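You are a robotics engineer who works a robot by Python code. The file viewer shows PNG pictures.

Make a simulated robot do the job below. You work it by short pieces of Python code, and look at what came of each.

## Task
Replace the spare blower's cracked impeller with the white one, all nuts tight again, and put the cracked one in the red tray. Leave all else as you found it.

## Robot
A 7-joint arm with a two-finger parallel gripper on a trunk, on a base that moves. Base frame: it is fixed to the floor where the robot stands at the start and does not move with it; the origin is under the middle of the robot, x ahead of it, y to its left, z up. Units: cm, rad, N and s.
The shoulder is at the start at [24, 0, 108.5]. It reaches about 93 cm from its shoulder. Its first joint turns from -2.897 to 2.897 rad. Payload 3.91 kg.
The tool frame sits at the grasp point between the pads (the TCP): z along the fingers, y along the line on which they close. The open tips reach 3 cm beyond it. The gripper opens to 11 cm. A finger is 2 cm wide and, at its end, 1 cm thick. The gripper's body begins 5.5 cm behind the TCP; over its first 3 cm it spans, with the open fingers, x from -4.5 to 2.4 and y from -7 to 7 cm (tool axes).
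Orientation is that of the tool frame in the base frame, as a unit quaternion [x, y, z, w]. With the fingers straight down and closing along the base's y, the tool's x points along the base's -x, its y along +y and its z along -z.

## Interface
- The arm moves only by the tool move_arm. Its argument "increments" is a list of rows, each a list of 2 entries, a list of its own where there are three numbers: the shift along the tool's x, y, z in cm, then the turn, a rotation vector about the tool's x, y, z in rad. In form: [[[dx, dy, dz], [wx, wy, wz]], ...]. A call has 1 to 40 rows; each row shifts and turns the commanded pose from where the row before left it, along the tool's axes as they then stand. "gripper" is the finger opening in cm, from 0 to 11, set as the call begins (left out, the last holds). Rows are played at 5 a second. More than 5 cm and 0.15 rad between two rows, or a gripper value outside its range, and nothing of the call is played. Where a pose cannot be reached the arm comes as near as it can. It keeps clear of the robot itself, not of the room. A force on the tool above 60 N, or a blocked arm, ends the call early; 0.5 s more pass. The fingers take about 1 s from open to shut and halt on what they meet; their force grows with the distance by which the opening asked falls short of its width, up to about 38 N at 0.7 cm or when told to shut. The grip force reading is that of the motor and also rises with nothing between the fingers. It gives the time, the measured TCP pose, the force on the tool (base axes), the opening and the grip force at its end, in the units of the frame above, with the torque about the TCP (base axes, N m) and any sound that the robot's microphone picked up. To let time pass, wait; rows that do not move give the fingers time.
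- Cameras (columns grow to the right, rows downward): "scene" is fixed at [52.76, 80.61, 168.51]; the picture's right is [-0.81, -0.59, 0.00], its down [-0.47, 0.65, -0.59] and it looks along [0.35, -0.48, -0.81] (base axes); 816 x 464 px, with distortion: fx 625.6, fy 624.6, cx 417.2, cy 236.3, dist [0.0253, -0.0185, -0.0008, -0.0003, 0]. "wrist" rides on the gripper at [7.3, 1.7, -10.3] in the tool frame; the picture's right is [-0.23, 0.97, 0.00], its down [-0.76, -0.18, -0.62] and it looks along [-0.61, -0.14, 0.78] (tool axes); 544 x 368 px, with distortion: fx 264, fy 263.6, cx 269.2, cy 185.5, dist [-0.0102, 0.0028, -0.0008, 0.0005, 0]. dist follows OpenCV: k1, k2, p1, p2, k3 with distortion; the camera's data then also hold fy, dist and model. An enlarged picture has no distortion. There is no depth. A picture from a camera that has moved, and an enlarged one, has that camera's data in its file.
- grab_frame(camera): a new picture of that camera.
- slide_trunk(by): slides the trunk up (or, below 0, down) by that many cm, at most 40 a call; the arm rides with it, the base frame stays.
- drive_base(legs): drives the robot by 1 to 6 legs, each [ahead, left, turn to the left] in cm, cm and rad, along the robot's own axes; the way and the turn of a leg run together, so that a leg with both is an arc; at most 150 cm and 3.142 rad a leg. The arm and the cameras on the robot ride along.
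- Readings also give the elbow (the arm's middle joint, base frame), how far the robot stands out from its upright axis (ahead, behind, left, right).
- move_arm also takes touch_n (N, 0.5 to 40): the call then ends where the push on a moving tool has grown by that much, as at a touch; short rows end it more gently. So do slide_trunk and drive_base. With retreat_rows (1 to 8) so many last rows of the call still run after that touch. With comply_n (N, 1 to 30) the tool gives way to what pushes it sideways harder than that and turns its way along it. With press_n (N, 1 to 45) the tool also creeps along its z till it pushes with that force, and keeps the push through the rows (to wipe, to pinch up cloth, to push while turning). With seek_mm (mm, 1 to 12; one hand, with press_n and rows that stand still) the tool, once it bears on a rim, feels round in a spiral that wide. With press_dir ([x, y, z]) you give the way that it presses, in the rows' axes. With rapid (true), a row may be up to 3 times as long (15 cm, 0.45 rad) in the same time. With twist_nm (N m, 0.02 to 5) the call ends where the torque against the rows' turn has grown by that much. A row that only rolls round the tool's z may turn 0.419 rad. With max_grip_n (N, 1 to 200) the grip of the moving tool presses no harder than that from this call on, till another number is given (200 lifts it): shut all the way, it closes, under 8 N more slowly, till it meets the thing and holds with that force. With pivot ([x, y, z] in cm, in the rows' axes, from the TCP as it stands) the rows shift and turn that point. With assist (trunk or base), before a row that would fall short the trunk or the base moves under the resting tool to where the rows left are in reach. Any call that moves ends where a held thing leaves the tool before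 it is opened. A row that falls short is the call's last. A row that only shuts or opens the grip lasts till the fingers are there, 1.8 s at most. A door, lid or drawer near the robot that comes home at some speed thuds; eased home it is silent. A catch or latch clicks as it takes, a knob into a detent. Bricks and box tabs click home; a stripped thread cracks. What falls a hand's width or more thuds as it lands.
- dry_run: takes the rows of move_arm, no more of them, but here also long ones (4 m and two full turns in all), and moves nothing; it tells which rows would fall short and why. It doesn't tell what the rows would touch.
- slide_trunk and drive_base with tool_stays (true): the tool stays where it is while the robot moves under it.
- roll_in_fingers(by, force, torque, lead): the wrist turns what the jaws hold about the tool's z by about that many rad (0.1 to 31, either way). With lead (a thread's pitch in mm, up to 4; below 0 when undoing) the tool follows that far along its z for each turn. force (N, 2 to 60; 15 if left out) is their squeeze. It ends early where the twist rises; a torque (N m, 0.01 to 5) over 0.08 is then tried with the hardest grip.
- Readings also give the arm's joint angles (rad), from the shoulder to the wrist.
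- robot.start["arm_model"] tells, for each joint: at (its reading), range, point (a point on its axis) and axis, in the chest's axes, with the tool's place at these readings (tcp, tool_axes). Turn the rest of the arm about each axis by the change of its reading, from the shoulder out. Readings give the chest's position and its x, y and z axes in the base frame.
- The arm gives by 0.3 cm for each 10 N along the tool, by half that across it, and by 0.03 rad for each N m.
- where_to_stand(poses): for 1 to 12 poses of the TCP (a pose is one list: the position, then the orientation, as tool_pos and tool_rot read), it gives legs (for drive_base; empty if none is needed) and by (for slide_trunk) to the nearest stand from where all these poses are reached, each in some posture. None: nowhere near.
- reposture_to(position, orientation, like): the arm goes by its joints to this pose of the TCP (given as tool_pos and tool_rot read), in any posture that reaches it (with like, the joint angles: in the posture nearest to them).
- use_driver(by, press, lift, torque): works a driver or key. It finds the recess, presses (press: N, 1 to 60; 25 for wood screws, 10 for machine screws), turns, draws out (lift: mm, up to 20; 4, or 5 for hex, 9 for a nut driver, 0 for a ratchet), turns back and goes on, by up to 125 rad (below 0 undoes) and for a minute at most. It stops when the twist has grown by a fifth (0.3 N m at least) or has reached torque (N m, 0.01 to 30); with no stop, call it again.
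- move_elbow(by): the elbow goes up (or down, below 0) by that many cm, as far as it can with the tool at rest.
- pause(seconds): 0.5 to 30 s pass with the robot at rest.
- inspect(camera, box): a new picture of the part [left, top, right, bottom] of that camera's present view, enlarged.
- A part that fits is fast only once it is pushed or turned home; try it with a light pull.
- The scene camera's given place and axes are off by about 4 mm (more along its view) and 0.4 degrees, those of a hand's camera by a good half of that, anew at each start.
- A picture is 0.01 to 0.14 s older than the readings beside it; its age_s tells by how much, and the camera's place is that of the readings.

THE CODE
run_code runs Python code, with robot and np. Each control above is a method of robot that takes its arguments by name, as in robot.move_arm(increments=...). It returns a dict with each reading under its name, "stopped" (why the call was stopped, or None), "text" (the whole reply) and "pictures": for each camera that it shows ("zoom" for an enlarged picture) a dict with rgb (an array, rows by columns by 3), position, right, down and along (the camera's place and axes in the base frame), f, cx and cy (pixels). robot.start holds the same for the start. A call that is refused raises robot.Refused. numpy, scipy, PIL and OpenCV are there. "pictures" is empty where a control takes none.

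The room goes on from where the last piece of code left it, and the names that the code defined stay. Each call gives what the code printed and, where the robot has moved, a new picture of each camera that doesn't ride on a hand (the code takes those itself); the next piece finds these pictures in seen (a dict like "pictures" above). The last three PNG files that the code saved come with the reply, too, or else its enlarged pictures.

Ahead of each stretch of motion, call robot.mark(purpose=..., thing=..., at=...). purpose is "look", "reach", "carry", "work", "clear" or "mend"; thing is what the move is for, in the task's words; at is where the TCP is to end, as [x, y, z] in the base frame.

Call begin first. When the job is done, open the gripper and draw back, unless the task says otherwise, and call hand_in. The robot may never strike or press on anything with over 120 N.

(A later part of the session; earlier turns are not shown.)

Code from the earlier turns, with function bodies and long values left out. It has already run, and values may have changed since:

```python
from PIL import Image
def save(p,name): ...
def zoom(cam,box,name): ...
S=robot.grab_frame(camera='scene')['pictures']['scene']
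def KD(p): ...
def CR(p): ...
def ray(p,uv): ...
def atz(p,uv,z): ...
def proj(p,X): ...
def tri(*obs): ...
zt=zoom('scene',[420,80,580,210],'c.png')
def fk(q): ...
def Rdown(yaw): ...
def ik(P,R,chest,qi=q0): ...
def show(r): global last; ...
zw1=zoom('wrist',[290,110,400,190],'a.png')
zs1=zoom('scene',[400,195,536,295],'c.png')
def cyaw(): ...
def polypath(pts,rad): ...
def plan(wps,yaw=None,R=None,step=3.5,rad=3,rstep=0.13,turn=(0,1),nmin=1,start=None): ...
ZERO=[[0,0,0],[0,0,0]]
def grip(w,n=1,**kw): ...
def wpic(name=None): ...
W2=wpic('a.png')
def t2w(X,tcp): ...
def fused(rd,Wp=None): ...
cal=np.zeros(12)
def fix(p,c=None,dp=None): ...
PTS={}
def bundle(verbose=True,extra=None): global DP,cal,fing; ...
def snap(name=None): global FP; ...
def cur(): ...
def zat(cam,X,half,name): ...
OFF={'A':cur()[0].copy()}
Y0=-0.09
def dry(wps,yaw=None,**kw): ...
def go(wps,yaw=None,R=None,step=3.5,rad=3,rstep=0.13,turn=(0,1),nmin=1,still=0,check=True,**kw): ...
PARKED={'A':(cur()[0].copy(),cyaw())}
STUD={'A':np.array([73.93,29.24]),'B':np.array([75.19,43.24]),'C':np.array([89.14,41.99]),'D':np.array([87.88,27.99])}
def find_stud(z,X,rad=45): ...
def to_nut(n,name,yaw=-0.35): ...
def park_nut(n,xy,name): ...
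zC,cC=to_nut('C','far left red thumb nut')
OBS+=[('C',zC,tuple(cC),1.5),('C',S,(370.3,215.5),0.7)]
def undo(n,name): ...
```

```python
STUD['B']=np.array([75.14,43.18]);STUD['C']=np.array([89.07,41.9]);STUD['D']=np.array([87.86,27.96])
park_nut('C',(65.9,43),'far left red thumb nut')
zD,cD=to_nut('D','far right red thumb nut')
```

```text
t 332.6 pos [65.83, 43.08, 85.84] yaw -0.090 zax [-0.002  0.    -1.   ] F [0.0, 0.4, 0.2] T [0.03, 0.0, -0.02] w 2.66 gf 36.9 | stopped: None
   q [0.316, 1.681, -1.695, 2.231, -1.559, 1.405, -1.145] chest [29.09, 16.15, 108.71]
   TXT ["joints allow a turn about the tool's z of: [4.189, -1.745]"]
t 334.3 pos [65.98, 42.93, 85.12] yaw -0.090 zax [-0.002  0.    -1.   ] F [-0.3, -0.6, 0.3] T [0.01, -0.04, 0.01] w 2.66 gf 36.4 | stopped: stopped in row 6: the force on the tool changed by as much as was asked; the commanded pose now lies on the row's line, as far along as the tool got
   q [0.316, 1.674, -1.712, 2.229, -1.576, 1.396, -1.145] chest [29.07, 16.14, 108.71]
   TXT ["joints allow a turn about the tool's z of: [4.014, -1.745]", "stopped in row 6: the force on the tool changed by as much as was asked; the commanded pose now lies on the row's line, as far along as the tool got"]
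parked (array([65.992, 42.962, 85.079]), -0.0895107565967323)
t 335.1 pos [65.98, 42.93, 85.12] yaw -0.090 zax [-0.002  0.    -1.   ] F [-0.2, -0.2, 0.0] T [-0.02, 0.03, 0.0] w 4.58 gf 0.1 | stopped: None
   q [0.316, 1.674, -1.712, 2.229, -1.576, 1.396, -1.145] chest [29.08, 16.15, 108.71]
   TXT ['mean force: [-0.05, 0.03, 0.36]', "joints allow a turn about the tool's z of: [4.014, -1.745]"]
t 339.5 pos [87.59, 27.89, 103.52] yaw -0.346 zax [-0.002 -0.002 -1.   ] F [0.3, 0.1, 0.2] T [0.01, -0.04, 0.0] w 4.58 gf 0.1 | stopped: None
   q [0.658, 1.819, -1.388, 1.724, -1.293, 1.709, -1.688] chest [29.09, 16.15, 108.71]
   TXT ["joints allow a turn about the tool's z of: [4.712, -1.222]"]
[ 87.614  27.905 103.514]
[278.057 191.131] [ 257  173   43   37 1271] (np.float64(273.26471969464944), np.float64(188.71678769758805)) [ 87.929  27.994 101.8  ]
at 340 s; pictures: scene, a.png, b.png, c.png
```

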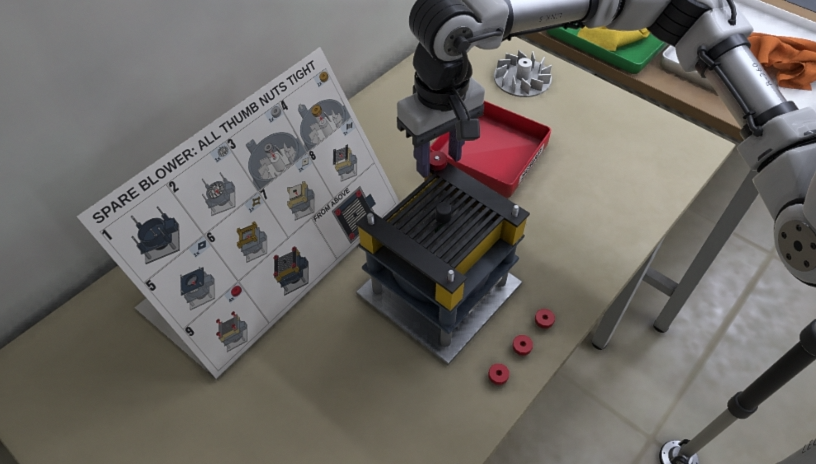

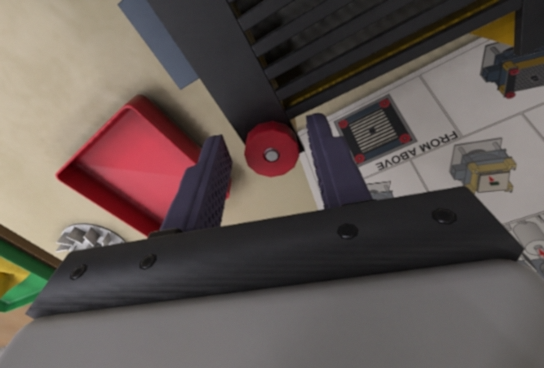

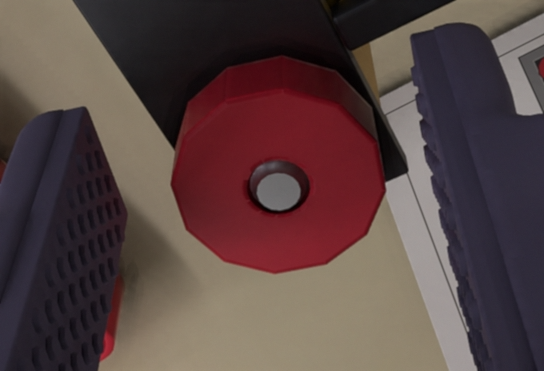

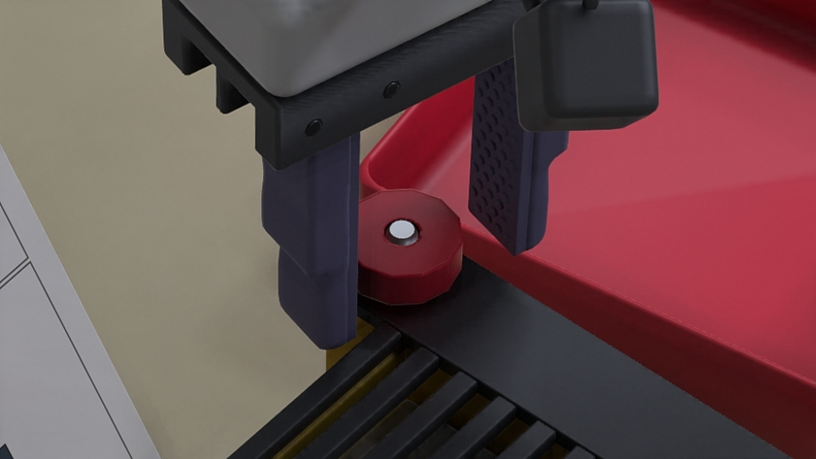

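```python
OBS+=[('D',zD,tuple(cD),1.5),('D',S,(437.3,158.3),0.7)]
print(robot.dry_run(increments=[ZERO]))
r=go([[87.89,27.98,103.55]],yaw=-0.35,gripper=4.0)
r=undo('D','far right red thumb nut')
```

```text
{'stopped': None, 'text': 'every row is in reach', 'every row is in reach': '', 'pictures': {}}
t 340.2 pos [87.98, 28.05, 103.55] yaw -0.354 zax [-0.002 -0.002 -1.   ] F [0.1, -0.3, -0.6] T [0.03, 0.0, -0.03] w 3.96 gf 0.1 | stopped: None
   q [0.649, 1.82, -1.393, 1.707, -1.295, 1.71, -1.686] chest [29.08, 16.14, 108.71]
   TXT ["joints allow a turn about the tool's z of: [4.712, -1.222]"]
t 408.9 pos [87.77, 28.04, 104.0] yaw 0.507 zax [ 0.001  0.013 -1.   ] F [0.1, -0.5, -0.5] T [0.0, 0.0, -0.02] w 4.31 gf 0.0 | stopped: None
   q [0.641, 1.766, -1.318, 1.703, -1.332, 1.78, -2.534] chest [29.01, 16.14, 107.9]
   TXT ['mean force: [-0.12, -0.26, 0.06]', 'fingers rolled: -16.581', 'strokes: 6']
t 438.1 pos [87.74, 27.99, 104.37] yaw 0.512 zax [-0.005  0.017 -1.   ] F [-0.2, 0.2, -0.1] T [-0.02, -0.03, -0.02] w 2.74 gf 14.1 | stopped: it has come off its thread and is still held
   q [0.649, 1.803, -1.337, 1.696, -1.293, 1.752, -2.55] chest [29.22, 16.08, 107.96]
   TXT ['fingers rolled: -6.283', 'strokes: 3', 'stopped: it has come off its thread and is still held']
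[ 87.793  27.966 104.434]
at 438 s; pictures: scene, b.png, c.png
```

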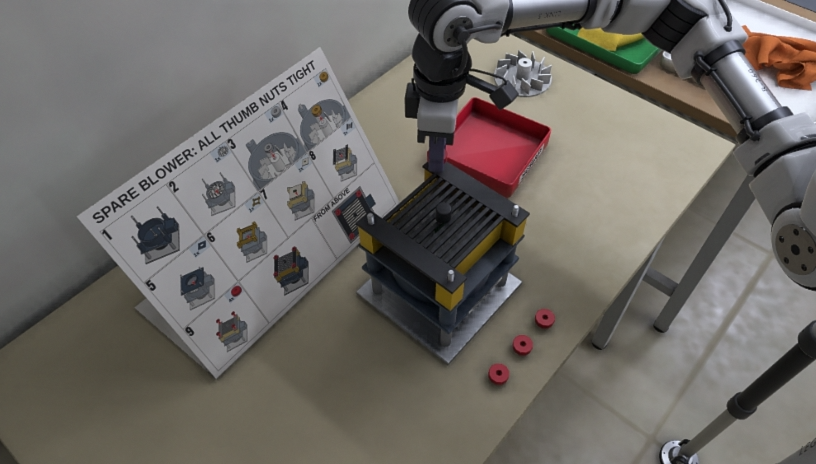

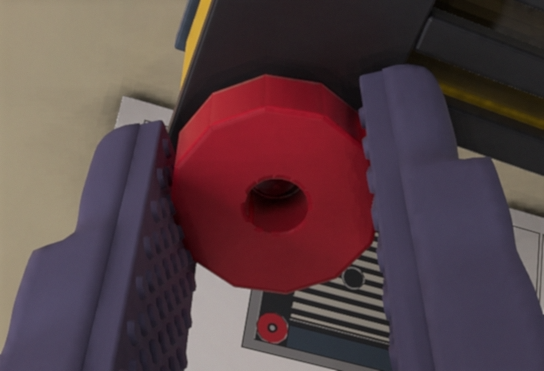

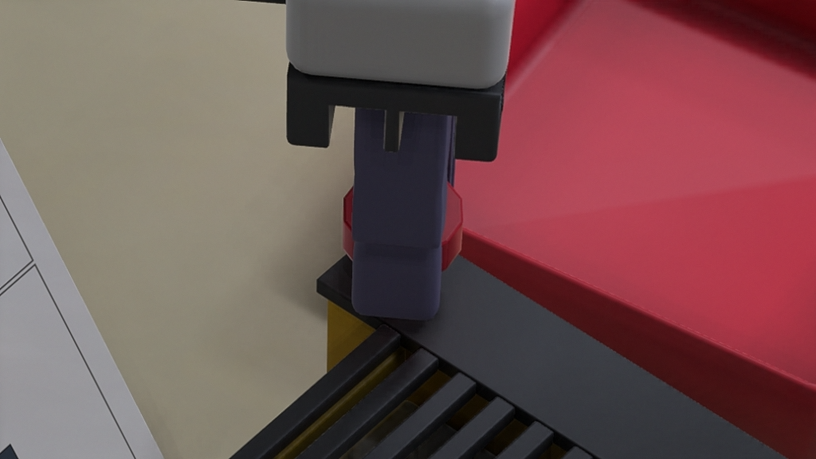

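```python
park_nut('D',(66.4,49),'far right red thumb nut')
bundle(False)
for n in 'ABCD': print(n,PTS[n],OFF[n])
print(cal)
CEN=np.mean([PTS[n] for n in 'ABCD'],0); print(CEN)
zk=zat('scene',[CEN[0],CEN[1],101.5],68,'c.png')
for z in (100.2,101,102,103,104): print(z,proj(fix(zs1),[CEN[0],CEN[1],z]))
```

```text
t 442.4 pos [66.33, 49.06, 85.77] yaw -0.088 zax [-0.004  0.    -1.   ] F [0.3, -0.1, -0.3] T [0.02, 0.0, 0.04] w 2.64 gf 36.7 | stopped: None
   q [0.148, 1.686, -1.684, 2.073, -1.522, 1.415, -1.141] chest [29.02, 16.18, 108.03]
   TXT ["joints allow a turn about the tool's z of: [4.189, -1.745]"]
t 444.2 pos [66.49, 48.88, 85.01] yaw -0.088 zax [-0.002  0.    -1.   ] F [0.2, 0.3, 0.5] T [0.01, 0.0, 0.01] w 2.64 gf 36.5 | stopped: stopped in row 7: the force on the tool changed by as much as was asked; the commanded pose now lies on the row's line, as far along as the tool got
   q [0.15, 1.676, -1.702, 2.072, -1.539, 1.405, -1.141] chest [29.02, 16.17, 108.02]
   TXT ["joints allow a turn about the tool's z of: [4.189, -1.745]", "stopped in row 7: the force on the tool changed by as much as was asked; the commanded pose now lies on the row's line, as far along as the tool got"]
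parked (array([66.42 , 48.894, 84.989]), -0.08872748215199257)
A [ 73.895  29.253 101.896] [ 73.922  29.224 104.534]
B [ 75.132  43.198 101.865] [ 75.113  43.178 104.484]
C [ 89.377  41.705 101.247] [ 89.052  41.873 104.572]
D [ 87.954  27.969 101.721] [ 87.793  27.966 104.434]
[-0.104  0.108 -0.09  -0.001 -0.002  0.003  0.232 -0.203 -0.08   0.006
 -0.003  0.002]
[ 81.589  35.531 101.682]
100.2 [294.468 104.732]
101 [295.214  88.294]
102 [296.162  67.395]
103 [297.129  46.096]
104 [298.114  24.384]
at 444 s; pictures: scene, c.png
```

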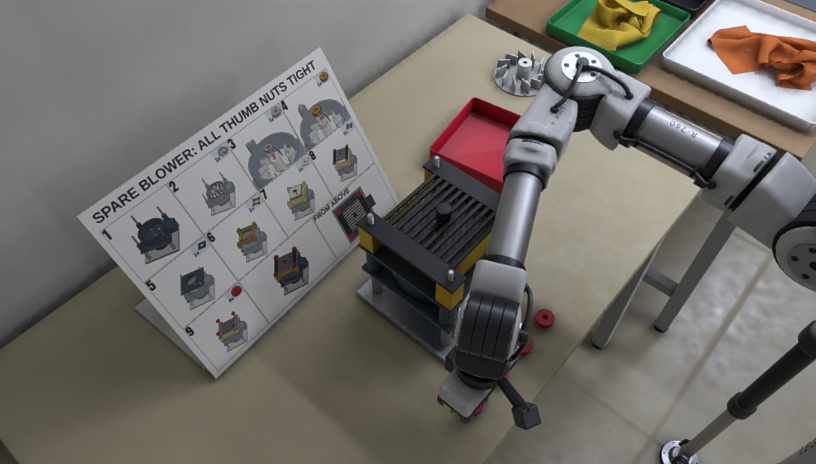

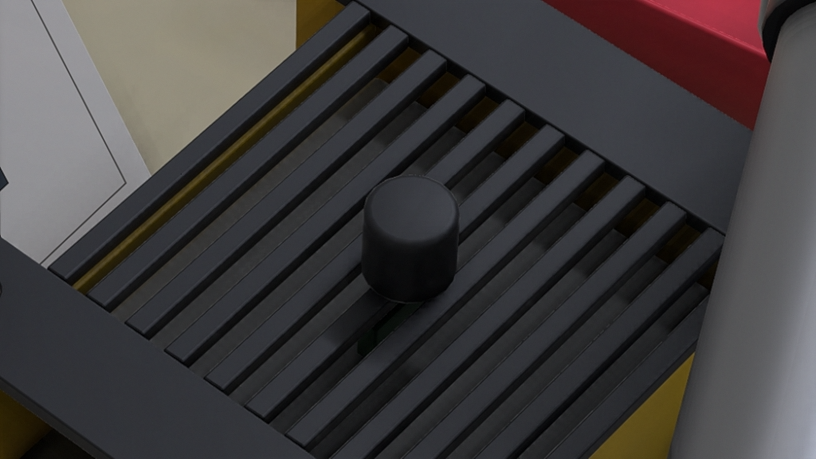

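```python
STUD={'A':np.array([73.92,29.24]),'B':np.array([75.13,43.19]),'C':np.array([89.06,41.89]),'D':np.array([87.85,27.97])}
CEN=np.mean(list(STUD.values()),0)
OBS[:]=[o for o in OBS if not (o[0] in 'CD' and o[1] is S)]
S1=robot.grab_frame(camera='scene')['pictures']['scene']
for uv in [(486,463),(560,368),(735,143),(217,379),(398,203),(136,309)]: print(atz(fix(S1),uv,81.9))
p=cur()[0]
robot.mark(purpose='clear',thing='parked red thumb nut',at=list(p))
grip(4.6)
robot.mark(purpose='reach',thing='grille of the spare blower',at=[CEN[0],CEN[1],103.6])
go([[p[0],p[1],109],[CEN[0],CEN[1],109],[CEN[0],CEN[1],103.6]],yaw=Y0,rad=[4,3],step=3.2)
print(cur()[0])
w=snap('a.png'); zk=zat('wrist',[CEN[0],CEN[1],101.8],70,'b.png'); zat('scene',[CEN[0],CEN[1],101.8],68,'c.png')
print(proj(fix(zk),[CEN[0],CEN[1],102.2]))
```

```text
[60.723 54.756 81.9  ]
[59.213 36.661 81.9  ]
[ 54.381 -23.786  81.9  ]
[99.173 67.607 81.9  ]
[97.714 25.438 81.9  ]
[118.234  66.844  81.9  ]
t 445.0 pos [66.42, 48.92, 85.13] yaw -0.088 zax [-0.002  0.    -1.   ] F [-0.3, -0.6, 0.2] T [-0.01, -0.01, -0.01] w 4.6 gf 0.0 | stopped: None
   q [0.15, 1.676, -1.702, 2.075, -1.539, 1.405, -1.14] chest [29.02, 16.18, 108.03]
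   TXT ['mean force: [0.12, 0.21, 0.04]', "joints allow a turn about the tool's z of: [4.189, -1.745]"]
t 449.0 pos [81.43, 35.49, 103.6] yaw -0.092 zax [ 0.002 -0.002 -1.   ] F [-0.4, 0.8, 0.1] T [-0.02, 0.02, -0.01] w 4.6 gf 0.1 | stopped: None
   q [0.532, 1.833, -1.346, 1.841, -1.258, 1.71, -1.689] chest [29.04, 16.13, 107.89]
   TXT ["joints allow a turn about the tool's z of: [4.712, -1.222]"]
[ 81.356  35.527 103.546]
[274.147 202.495]
at 449 s; pictures: scene, a.png, b.png, c.png
```

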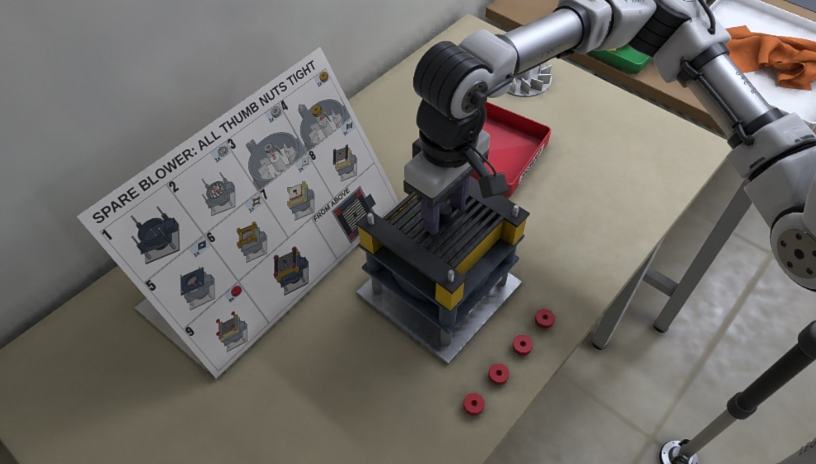

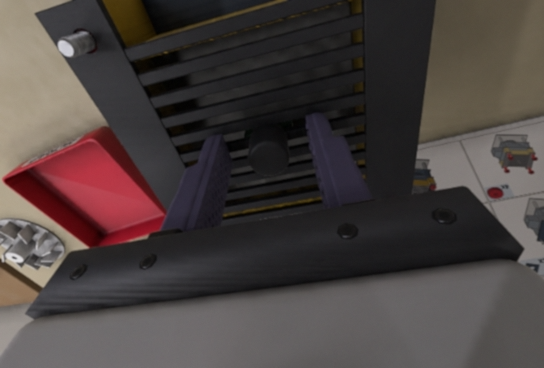

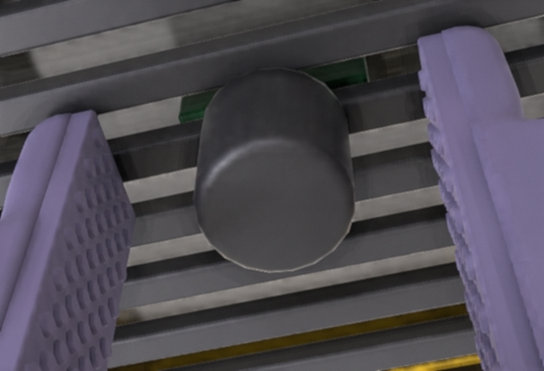

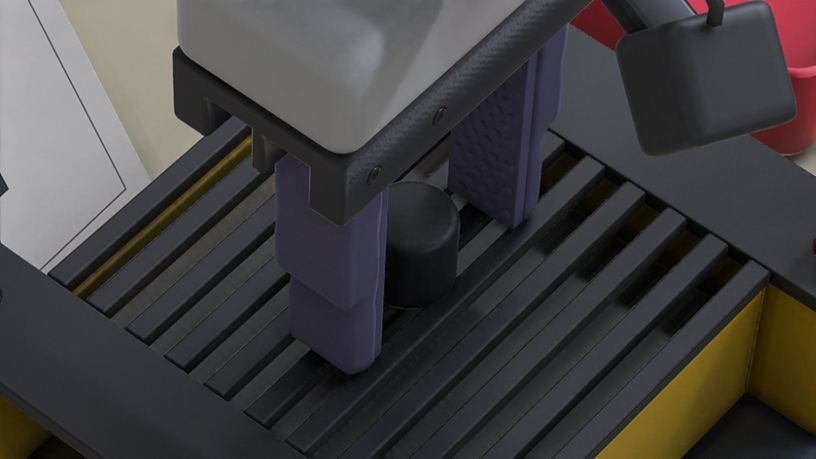

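```python
robot.mark(purpose='reach',thing='grille of the spare blower',at=list(cur()[0]))
grip(0)
HOME={'grille':(cur()[0].copy(),cyaw())}; print(HOME)
REF={'grille':snap()}; REF['grilleA']=zoom('wrist',[30,0,130,70],'a.png'); REF['grilleA']['k']=REF['grille']['k']
p=cur()[0]
robot.mark(purpose='carry',thing='grille of the spare blower',at=[72.5,62,85.8])
go([[p[0],p[1],107]],step=0.8,touch_n=12,still=0)
w=snap('b.png'); zat('scene',[CEN[0],CEN[1],101.8],110,'c.png')
```

```text
t 449.9 pos [81.3, 35.72, 103.52] yaw -0.092 zax [ 0.002 -0.002 -1.   ] F [-0.1, 0.3, -0.2] T [-0.01, 0.01, 0.03] w 2.07 gf 37.3 | stopped: None
   q [0.531, 1.833, -1.346, 1.843, -1.258, 1.71, -1.688] chest [29.04, 16.13, 107.89]
   TXT ['mean force: [0.03, -0.03, 0.48]', "joints allow a turn about the tool's z of: [4.712, -1.222]"]
{'grille': (array([ 81.29 ,  35.659, 103.555]), -0.09119566312732504)}
t 451.9 pos [81.39, 35.71, 107.14] yaw -0.090 zax [ 0.002 -0.002 -1.   ] F [-0.2, 0.4, -0.2] T [0.02, -0.05, 0.01] w 2.07 gf 38.0 | stopped: None
   q [0.522, 1.874, -1.297, 1.792, -1.21, 1.758, -1.703] chest [29.05, 16.14, 107.89]
   TXT ["joints allow a turn about the tool's z of: [4.712, -1.222]"]
at 452 s; pictures: scene, a.png, b.png, c.png
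```

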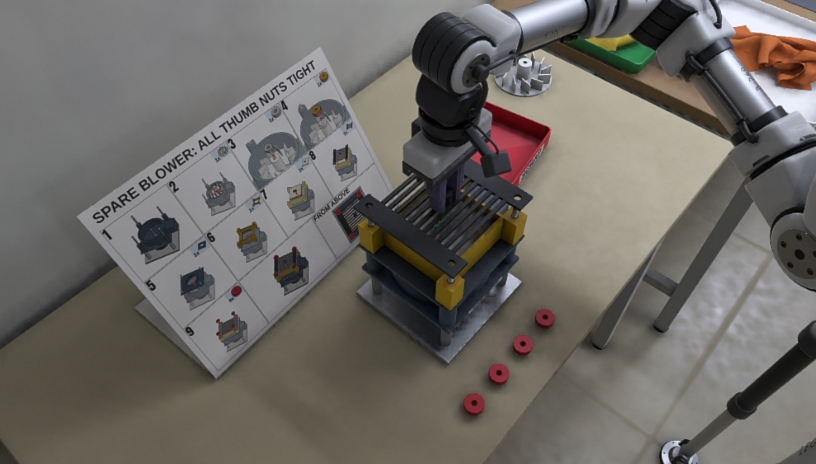

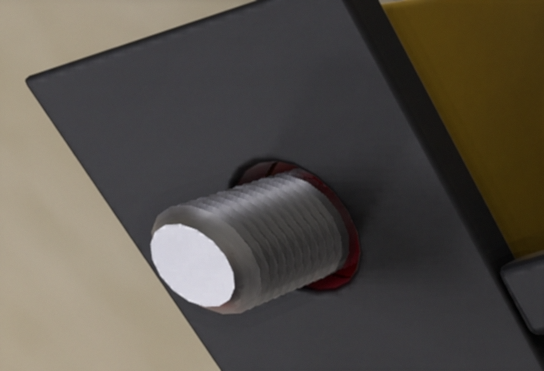

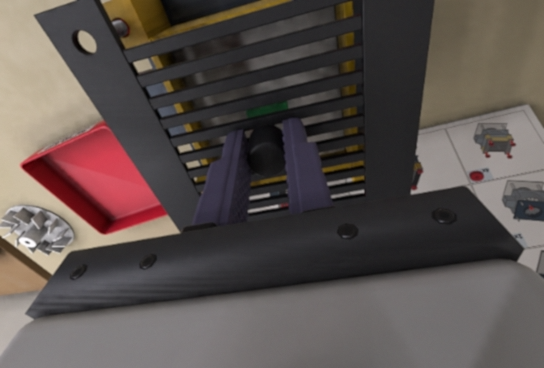

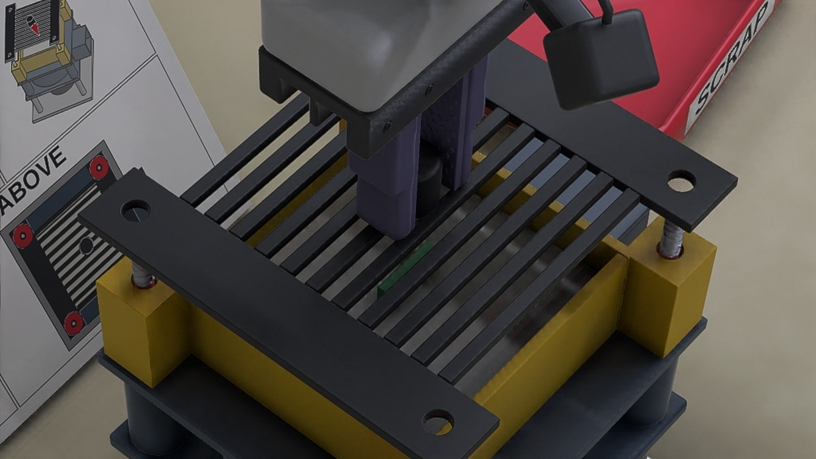

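```python
REF['grille_up']=w
go([[73,62,108],[73,62,86.6]],yaw=Y0,rad=6,step=3.2)
r=go([[73,62,84.6]],yaw=Y0,step=0.3,touch_n=3)
PARKED['grille']=(cur()[0].copy(),cyaw()); print(PARKED['grille'])
w=snap('a.png'); REF['grille_park']=w
zf=zat('scene',[CEN[0],CEN[1],99],90,'c.png')
```

```text
t 455.9 pos [73.04, 62.14, 86.52] yaw -0.090 zax [ 0.002 -0.002 -1.   ] F [0.1, 0.1, -1.1] T [-0.01, -0.02, 0.04] w 2.07 gf 38.4 | stopped: None
   q [-0.185, 1.674, -1.703, 1.517, -1.461, 1.445, -1.363] chest [29.05, 16.14, 107.89]
   TXT ["joints allow a turn about the tool's z of: [4.538, -1.571]"]
t 457.8 pos [73.06, 62.04, 85.51] yaw -0.092 zax [ 0.  0. -1.] F [1.0, -0.3, 0.1] T [-0.06, 0.12, -0.01] w 2.07 gf 38.1 | stopped: stopped in row 7: the force on the tool changed by as much as was asked; the commanded pose now lies on the row's line, as far along as the tool got
   q [-0.183, 1.662, -1.716, 1.518, -1.473, 1.433, -1.361] chest [29.04, 16.13, 107.89]
   TXT ["joints allow a turn about the tool's z of: [4.363, -1.571]", "stopped in row 7: the force on the tool changed by as much as was asked; the commanded pose now lies on the row's line, as far along as the tool got"]
(array([73.101, 62.039, 85.523]), -0.09206317538652596)
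at 458 s; pictures: scene, a.png, c.png
```

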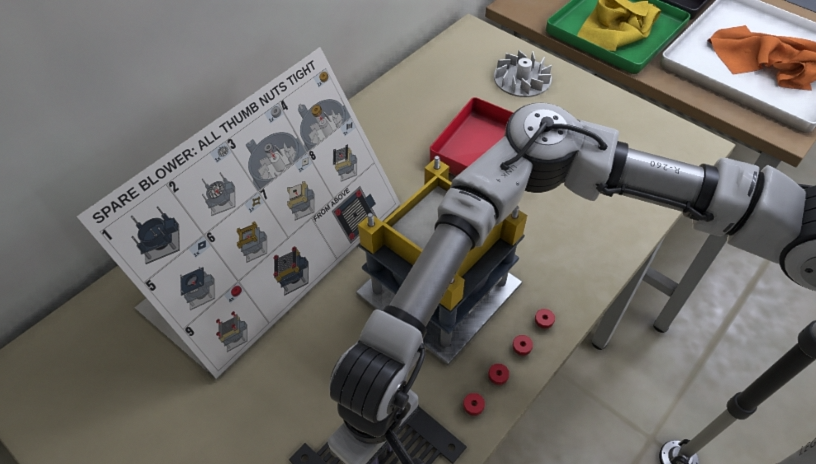

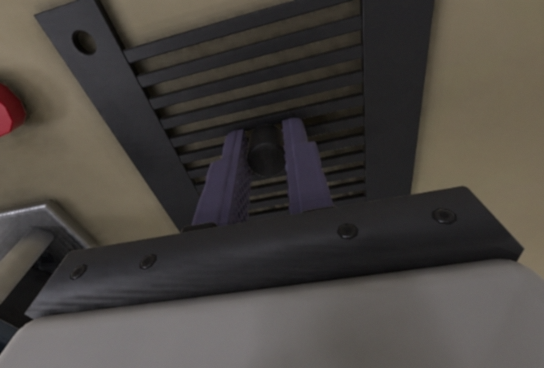

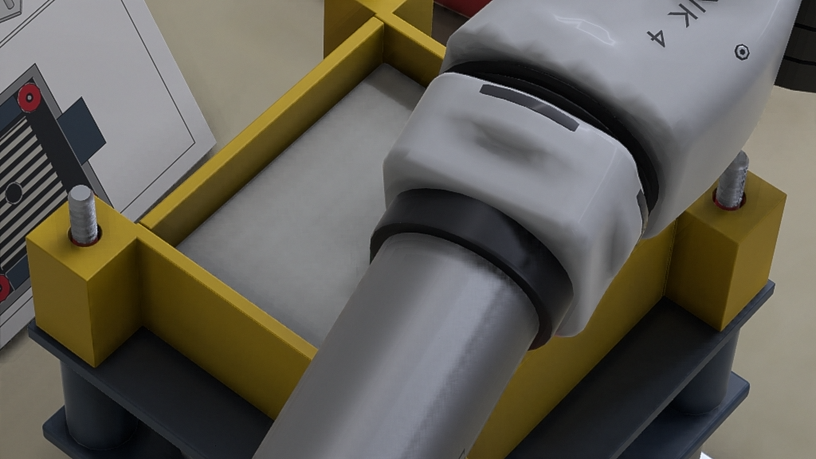

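```python
print(last['elbow'],last['trunk travel left (down, up)'])
def crop(z,box,s,name):
    im=Image.fromarray(z['rgb']).crop(box); im=im.resize((int(im.width*s),int(im.height*s)),Image.LANCZOS); im.save(name)
z=zoom('scene',[185,200,321,277],'t.png'); crop(z,(270,20,560,380),2.5,'a.png')
z=zoom('scene',[235,160,371,237],'t.png'); crop(z,(270,80,520,400),2.5,'b.png')
z=zoom('scene',[130,245,266,322],'t.png'); crop(z,(270,70,540,410),2.5,'c.png')
import os; os.remove('t.png')
for uv in [(138,222),(377,19),(384,26),(149,229)]: print(atz(fix(zf),uv,99.85))
for z_ in (97.5,98,98.5): print(atz(fix(zf),(383,63),z_))
```

```text
[73.49, 26.39, 110.74] [-59.5, 8.8]
[88.154 40.68  99.85 ]
[86.951 29.56  99.85 ]
[86.593 29.676 99.85 ]
[87.713 40.697 99.85 ]
[86.837 29.299 97.5  ]
[86.598 29.66  98.   ]
[86.36 30.02 98.5 ]
at 458 s; pictures: a.png, b.png, c.png
```

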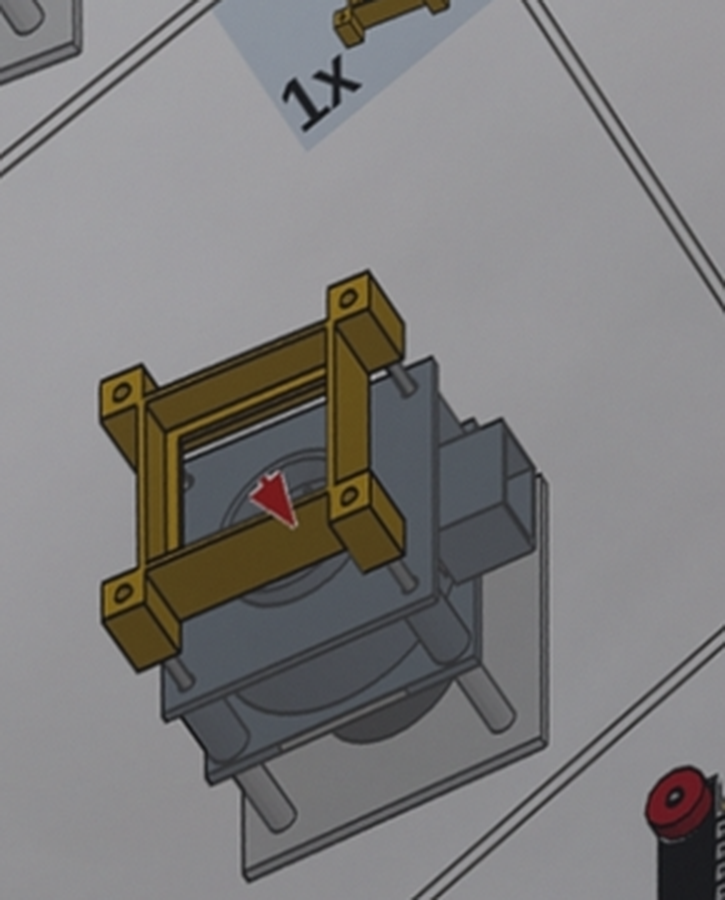

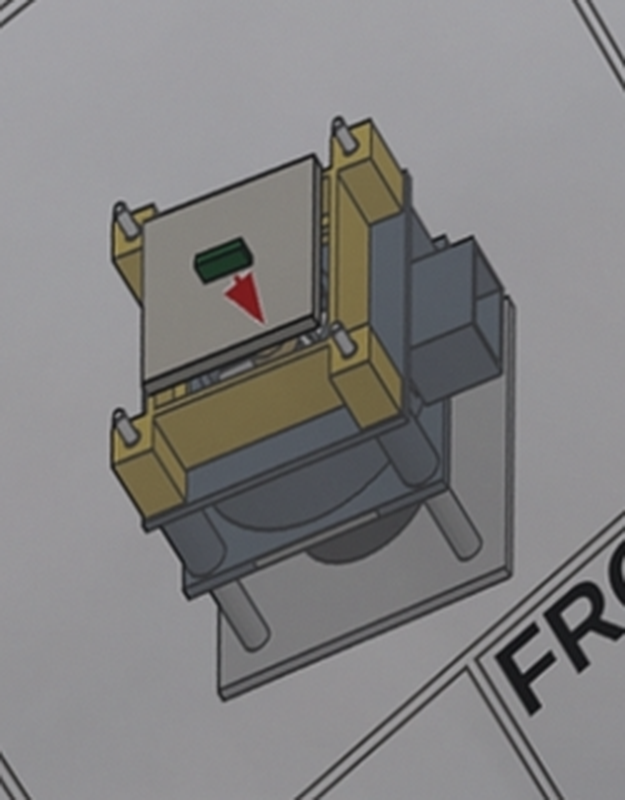

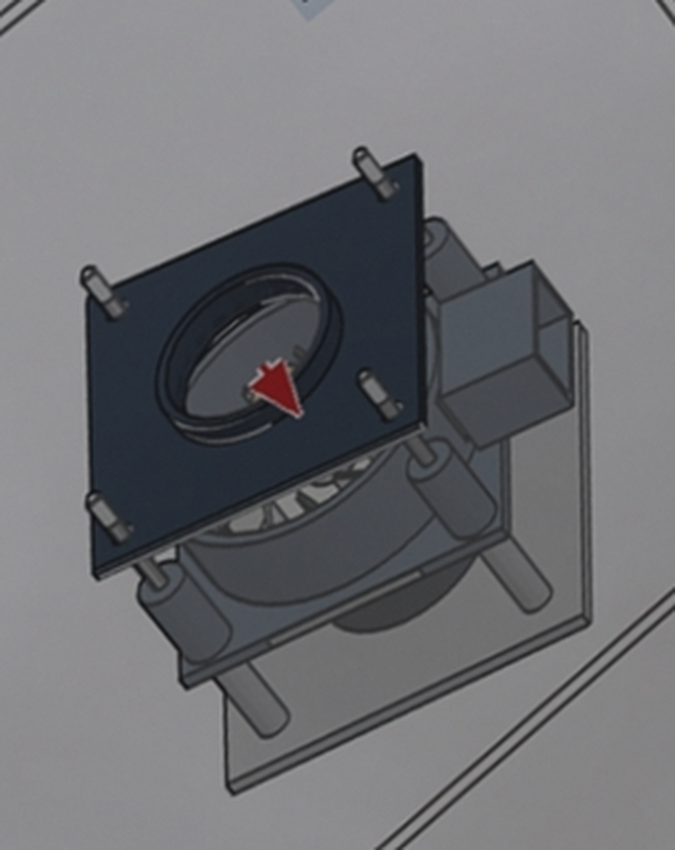

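```python
Uv=np.array([np.cos(Y0),np.sin(Y0)]);Vv=np.array([-np.sin(Y0),np.cos(Y0)])
def bl(u,v,z): xy=CEN+u*Uv+v*Vv; return np.array([xy[0],xy[1],z])
def tobl(X): d=np.array(X)[:2]-CEN; return np.array([d@Uv,d@Vv,X[2]])
p=cur()[0]
robot.mark(purpose='clear',thing='grille of the spare blower',at=list(p))
grip(3.4)
g=bl(0,5.75,105)
robot.mark(purpose='reach',thing='yellow filter frame of the spare blower',at=list(bl(0,5.75,101.3)))
go([[p[0],p[1],108.5],[g[0],g[1],108.5],g],yaw=Y0,rad=[5,3],step=3.2)
print(cur()[0],tobl(cur()[0]))
WF1=snap('a.png'); zF1=zat('wrist',bl(-2,4,99),110,'b.png'); zFs=zat('scene',bl(0,0,99),100,'c.png')
```

```text
t 458.5 pos [73.06, 62.04, 85.51] yaw -0.090 zax [ 0.  0. -1.] F [0.1, 0.5, 0.1] T [0.03, 0.0, 0.01] w 3.37 gf 0.1 | stopped: None
   q [-0.183, 1.662, -1.716, 1.518, -1.473, 1.433, -1.361] chest [29.04, 16.14, 107.89]
   TXT ['mean force: [-0.06, -0.01, -0.09]', "joints allow a turn about the tool's z of: [4.363, -1.571]"]
t 462.3 pos [81.85, 41.29, 104.97] yaw -0.090 zax [ 0.002 -0.    -1.   ] F [0.1, -0.3, 0.1] T [-0.01, 0.02, -0.03] w 3.37 gf 0.0 | stopped: None
   q [0.372, 1.857, -1.363, 1.712, -1.257, 1.728, -1.656] chest [29.04, 16.14, 107.89]
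   TXT ["joints allow a turn about the tool's z of: [4.712, -1.396]"]
[ 81.827  41.176 104.959] [ -0.168   5.611 104.959]
at 462 s; pictures: scene, a.png, b.png, c.png
```

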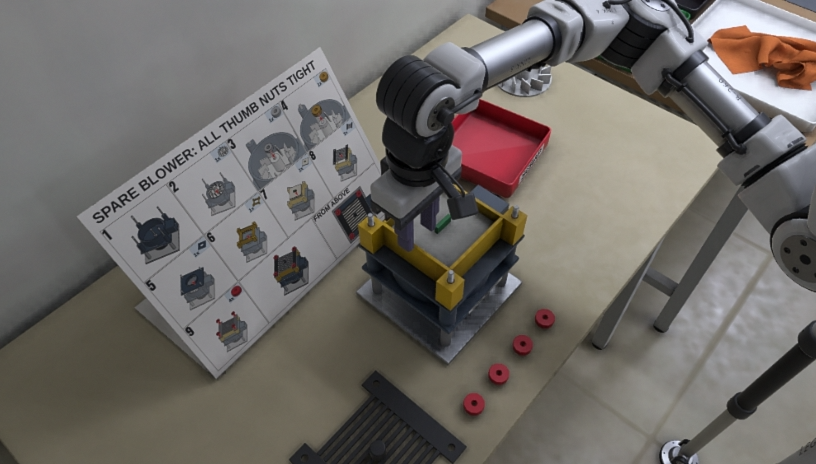

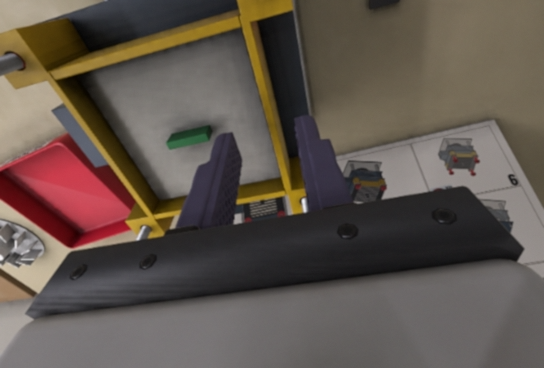

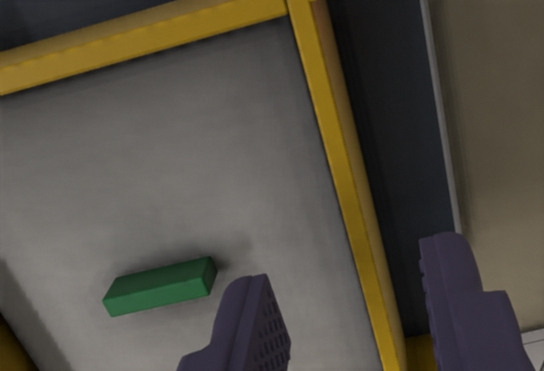

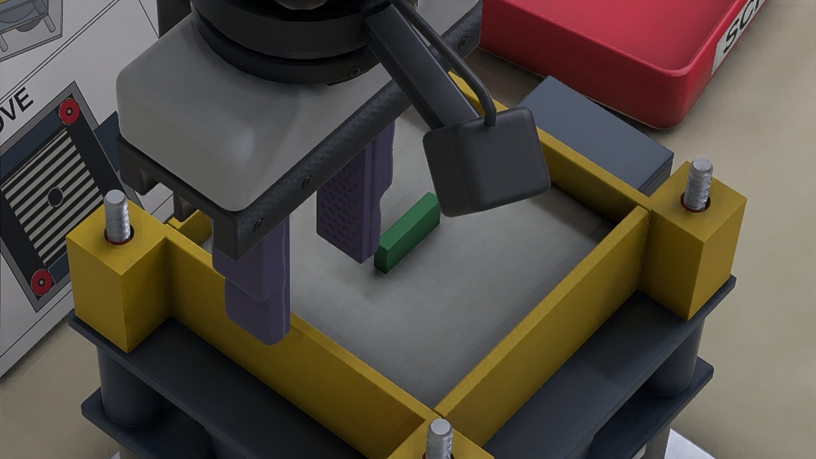

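```python
X,e=tri((fix(zFs),(386,272)),(fix(zF1),(209,257)));print('tab foot',tobl(X),e)
X,e=tri((fix(zFs),(386,250)),(fix(zF1),(203,277)));print('tab top',tobl(X),e)
for uv in [(291,10),(309,3),(383,368),(398,366)]: print(tobl(atz(fix(zF1),uv,99.85)))
for uv in [(117,196),(702,164),(440,425)]: print(tobl(atz(fix(zFs),uv,101.85)))
X,e=tri((fix(zFs),(693,316)),(fix(zw1),(291,107)));print('frame foot',tobl(X),e)
X,e=tri((fix(zFs),(747,199)),(fix(WF1),(0,36)));print('~',tobl(X),e)
```

```text
tab foot [-0.25   1.474 98.328] [0.06, 0.06]
tab top [-0.332  1.606 99.774] [0.07, 0.07]
[-5.72   5.668 99.85 ]
[-5.753  6.062 99.85 ]
[ 3.532  5.648 99.85 ]
[ 3.563  6.088 99.85 ]
[  7.086   7.004 101.85 ]
[ -6.981  -6.993 101.85 ]
[ -6.943   6.989 101.85 ]
frame foot [-8.417 -5.743 95.619] [0.01, 0.01]
~ [-8.131 -8.558 98.574] [0.51, 0.51]
at 462 s; pictures: none, as the robot has not moved
```

```python
g=bl(0,5.86,101.6)
robot.mark(purpose='reach',thing='yellow filter frame of the spare blower',at=list(g))
go([g+[0,0,1.5],g],yaw=Y0,step=1.0,rad=1,touch_n=6,gripper=2.4)
print(tobl(cur()[0]))
grip(0,n=2)
HOME['frame']=(cur()[0].copy(),cyaw()); print(HOME['frame'],tobl(cur()[0]))
REF['frame']=snap('a.png')
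zat('scene',bl(0,0,99),100,'c.png');
```

```text
t 464.3 pos [82.12, 41.45, 101.51] yaw -0.092 zax [-0.006  0.006 -1.   ] F [0.0, 0.1, -1.1] T [0.04, 0.0, 0.01] w 2.37 gf 0.1 | stopped: None
   q [0.374, 1.812, -1.408, 1.738, -1.3, 1.681, -1.651] chest [29.04, 16.13, 107.89]
   TXT ["joints allow a turn about the tool's z of: [4.712, -1.396]"]
[  0.083   5.839 101.558]
t 465.5 pos [82.11, 41.46, 101.5] yaw -0.092 zax [-0.006  0.006 -1.   ] F [0.2, 1.1, -0.2] T [-0.03, 0.01, -0.01] w 0.45 gf 37.4 | stopped: None
   q [0.374, 1.812, -1.408, 1.738, -1.3, 1.681, -1.651] chest [29.04, 16.14, 107.89]
   TXT ['mean force: [0.03, 0.01, -0.15]', "joints allow a turn about the tool's z of: [4.712, -1.396]"]
(array([ 82.094,  41.394, 101.551]), -0.09110113032340747) [  0.079   5.852 101.551]
at 466 s; pictures: scene, a.png, c.png
```

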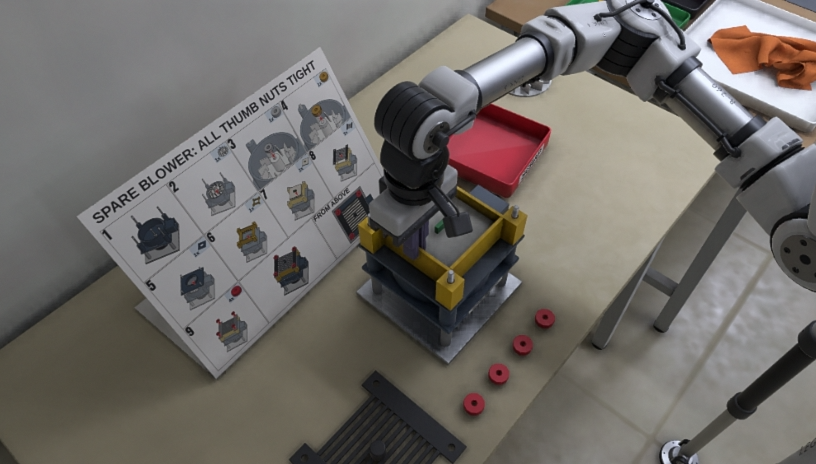

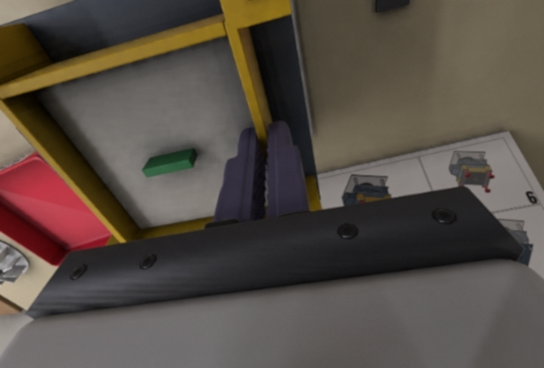

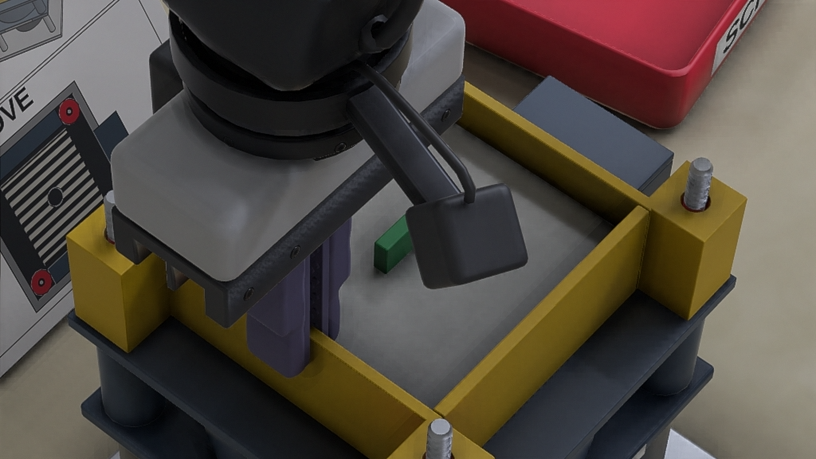

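```python
p=cur()[0]
robot.mark(purpose='carry',thing='yellow filter frame with its filter',at=[71,16,87.9])
go([p+[0,0,2.2]],R=cur()[1],step=0.5,touch_n=12,still=2)
w=snap('a.png'); zl=zat('scene',bl(0,0,99),100,'c.png')
```

```text
t 467.5 pos [82.25, 41.41, 103.87] yaw -0.090 zax [-0.006  0.004 -1.   ] F [-1.5, 0.2, -2.3] T [0.12, 0.01, 0.06] w 0.45 gf 38.4 | stopped: None
   q [0.365, 1.838, -1.381, 1.707, -1.271, 1.712, -1.662] chest [29.05, 16.14, 107.89]
   TXT ['mean force: [-0.56, 0.06, -2.64]', "joints allow a turn about the tool's z of: [4.712, -1.396]"]
at 468 s; pictures: scene, a.png, c.png
```

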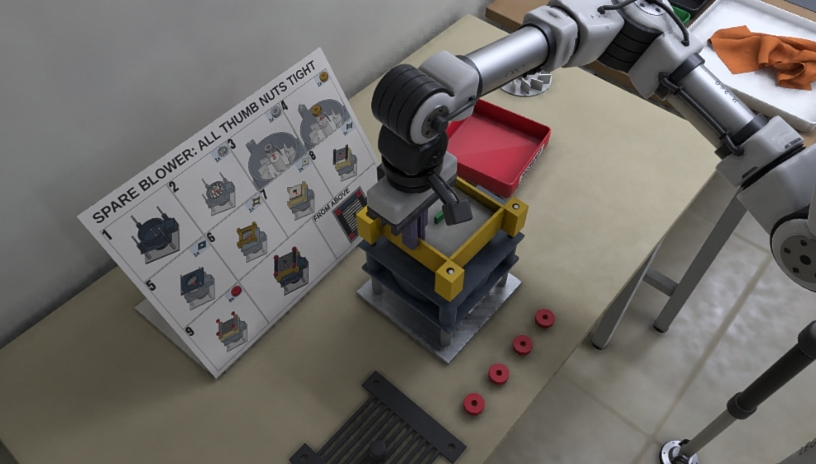

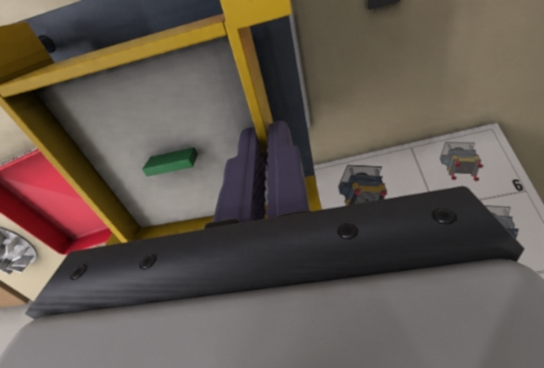

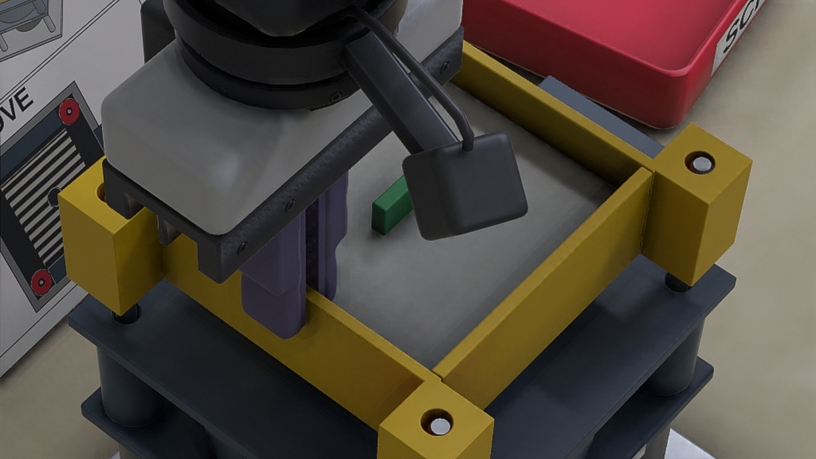

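```python
h=HOME['frame'][0]
go([[h[0]-0.03,h[1],105],[h[0]-0.03,h[1],109.3]],yaw=Y0,step=0.5,rad=1,touch_n=12)
print(tobl(cur()[0]))
REF['frame_up']=snap('a.png'); REF['frame_up_s']=zat('scene',bl(0,0,102),110,'c.png')
Sx=robot.grab_frame(camera='scene')['pictures']['scene']
for uv in [(318,62),(586,168),(447,368),(163,240)]: print(atz(fix(zt),uv,86))
X,e=tri((fix(zt),(447,368)),(fix(W2),(190,150)));print(X,e)
X,e=tri((fix(zt),(586,168)),(fix(W2),(97,189)));print(X,e)
```

```text
t 470.7 pos [81.94, 41.36, 109.38] yaw -0.090 zax [ 0.     0.002 -1.   ] F [0.1, 0.6, -2.5] T [0.17, -0.05, 0.01] w 0.45 gf 37.5 | stopped: None
   q [0.349, 1.911, -1.311, 1.635, -1.204, 1.791, -1.679] chest [29.06, 16.14, 107.89]
   TXT ["joints allow a turn about the tool's z of: [4.712, -1.396]"]
[ -0.048   5.843 109.394]
[99.43  -1.776 86.   ]
[83.402 -3.046 86.   ]
[82.172 13.26  86.   ]
[98.546 14.293 86.   ]
[80.419 16.217 89.022] [0.69, 0.69]
[84.979 -7.078 81.717] [0.22, 0.22]
at 471 s; pictures: scene, a.png, c.png
```

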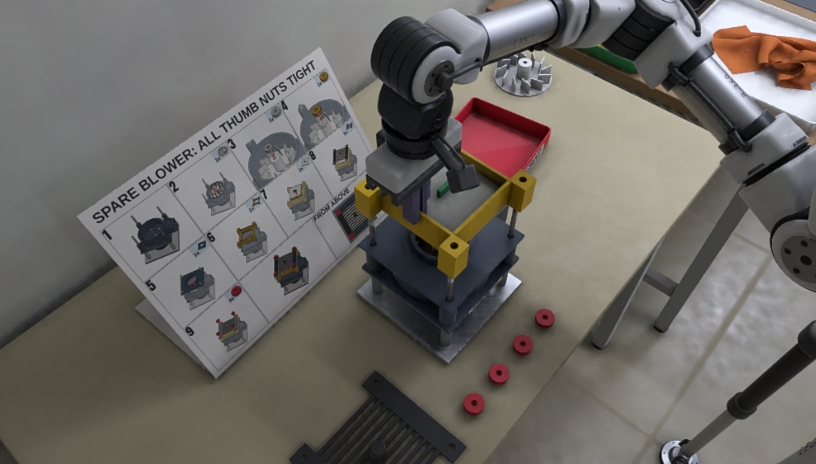

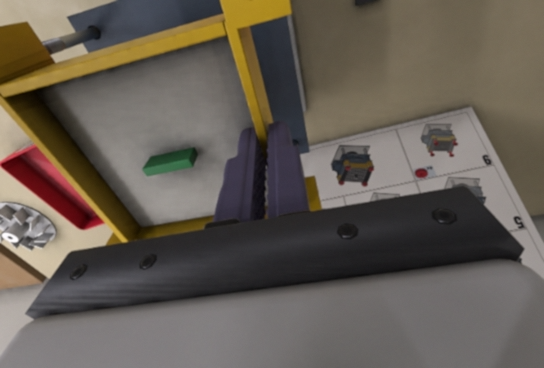

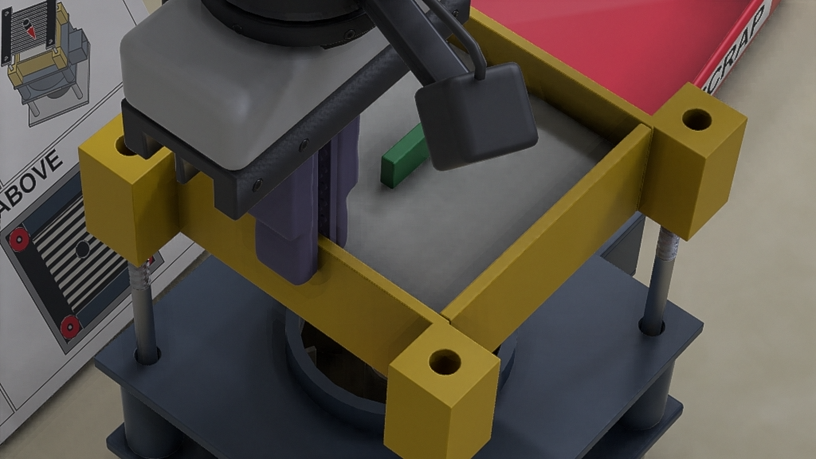

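```python
go([[69.5,-4.7,109.6],[69.5,-4.7,88.8]],yaw=Y0,rad=10,step=2.8)
r=go([[69.5,-4.7,86.9]],yaw=Y0,step=0.3,touch_n=4)
PARKED['frame']=(cur()[0].copy(),cyaw()); print(PARKED['frame'],last['elbow'])
REF['frame_park']=snap('a.png'); zc=zat('scene',bl(0,0,96),90,'c.png'); zat('scene',[69,-10.5,85],90,'b.png');
```

```text
t 476.3 pos [69.44, -4.76, 88.92] yaw -0.090 zax [ 0.002 -0.004 -1.   ] F [-0.2, 0.0, -2.8] T [0.18, -0.02, 0.01] w 0.45 gf 37.8 | stopped: None
   q [1.737, 1.585, -1.532, 2.269, -1.538, 1.592, -2.519] chest [29.2, 16.1, 107.64]
   TXT ["joints allow a turn about the tool's z of: [5.411, -0.349]"]
t 478.0 pos [69.57, -4.78, 88.22] yaw -0.090 zax [-0.    -0.004 -1.   ] F [-0.3, 0.3, -1.4] T [0.04, 0.07, -0.02] w 0.45 gf 37.8 | stopped: stopped in row 6: the force on the tool changed by as much as was asked; the commanded pose now lies on the row's line, as far along as the tool got
   q [1.733, 1.581, -1.546, 2.269, -1.55, 1.587, -2.517] chest [29.18, 16.1, 107.63]
   TXT ["joints allow a turn about the tool's z of: [5.411, -0.349]", "stopped in row 6: the force on the tool changed by as much as was asked; the commanded pose now lies on the row's line, as far along as the tool got"]
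(array([69.511, -4.737, 88.148]), -0.0889208891618402) [36.76, -19.92, 108.36]
at 478 s; pictures: scene, a.png, c.png, b.png
```

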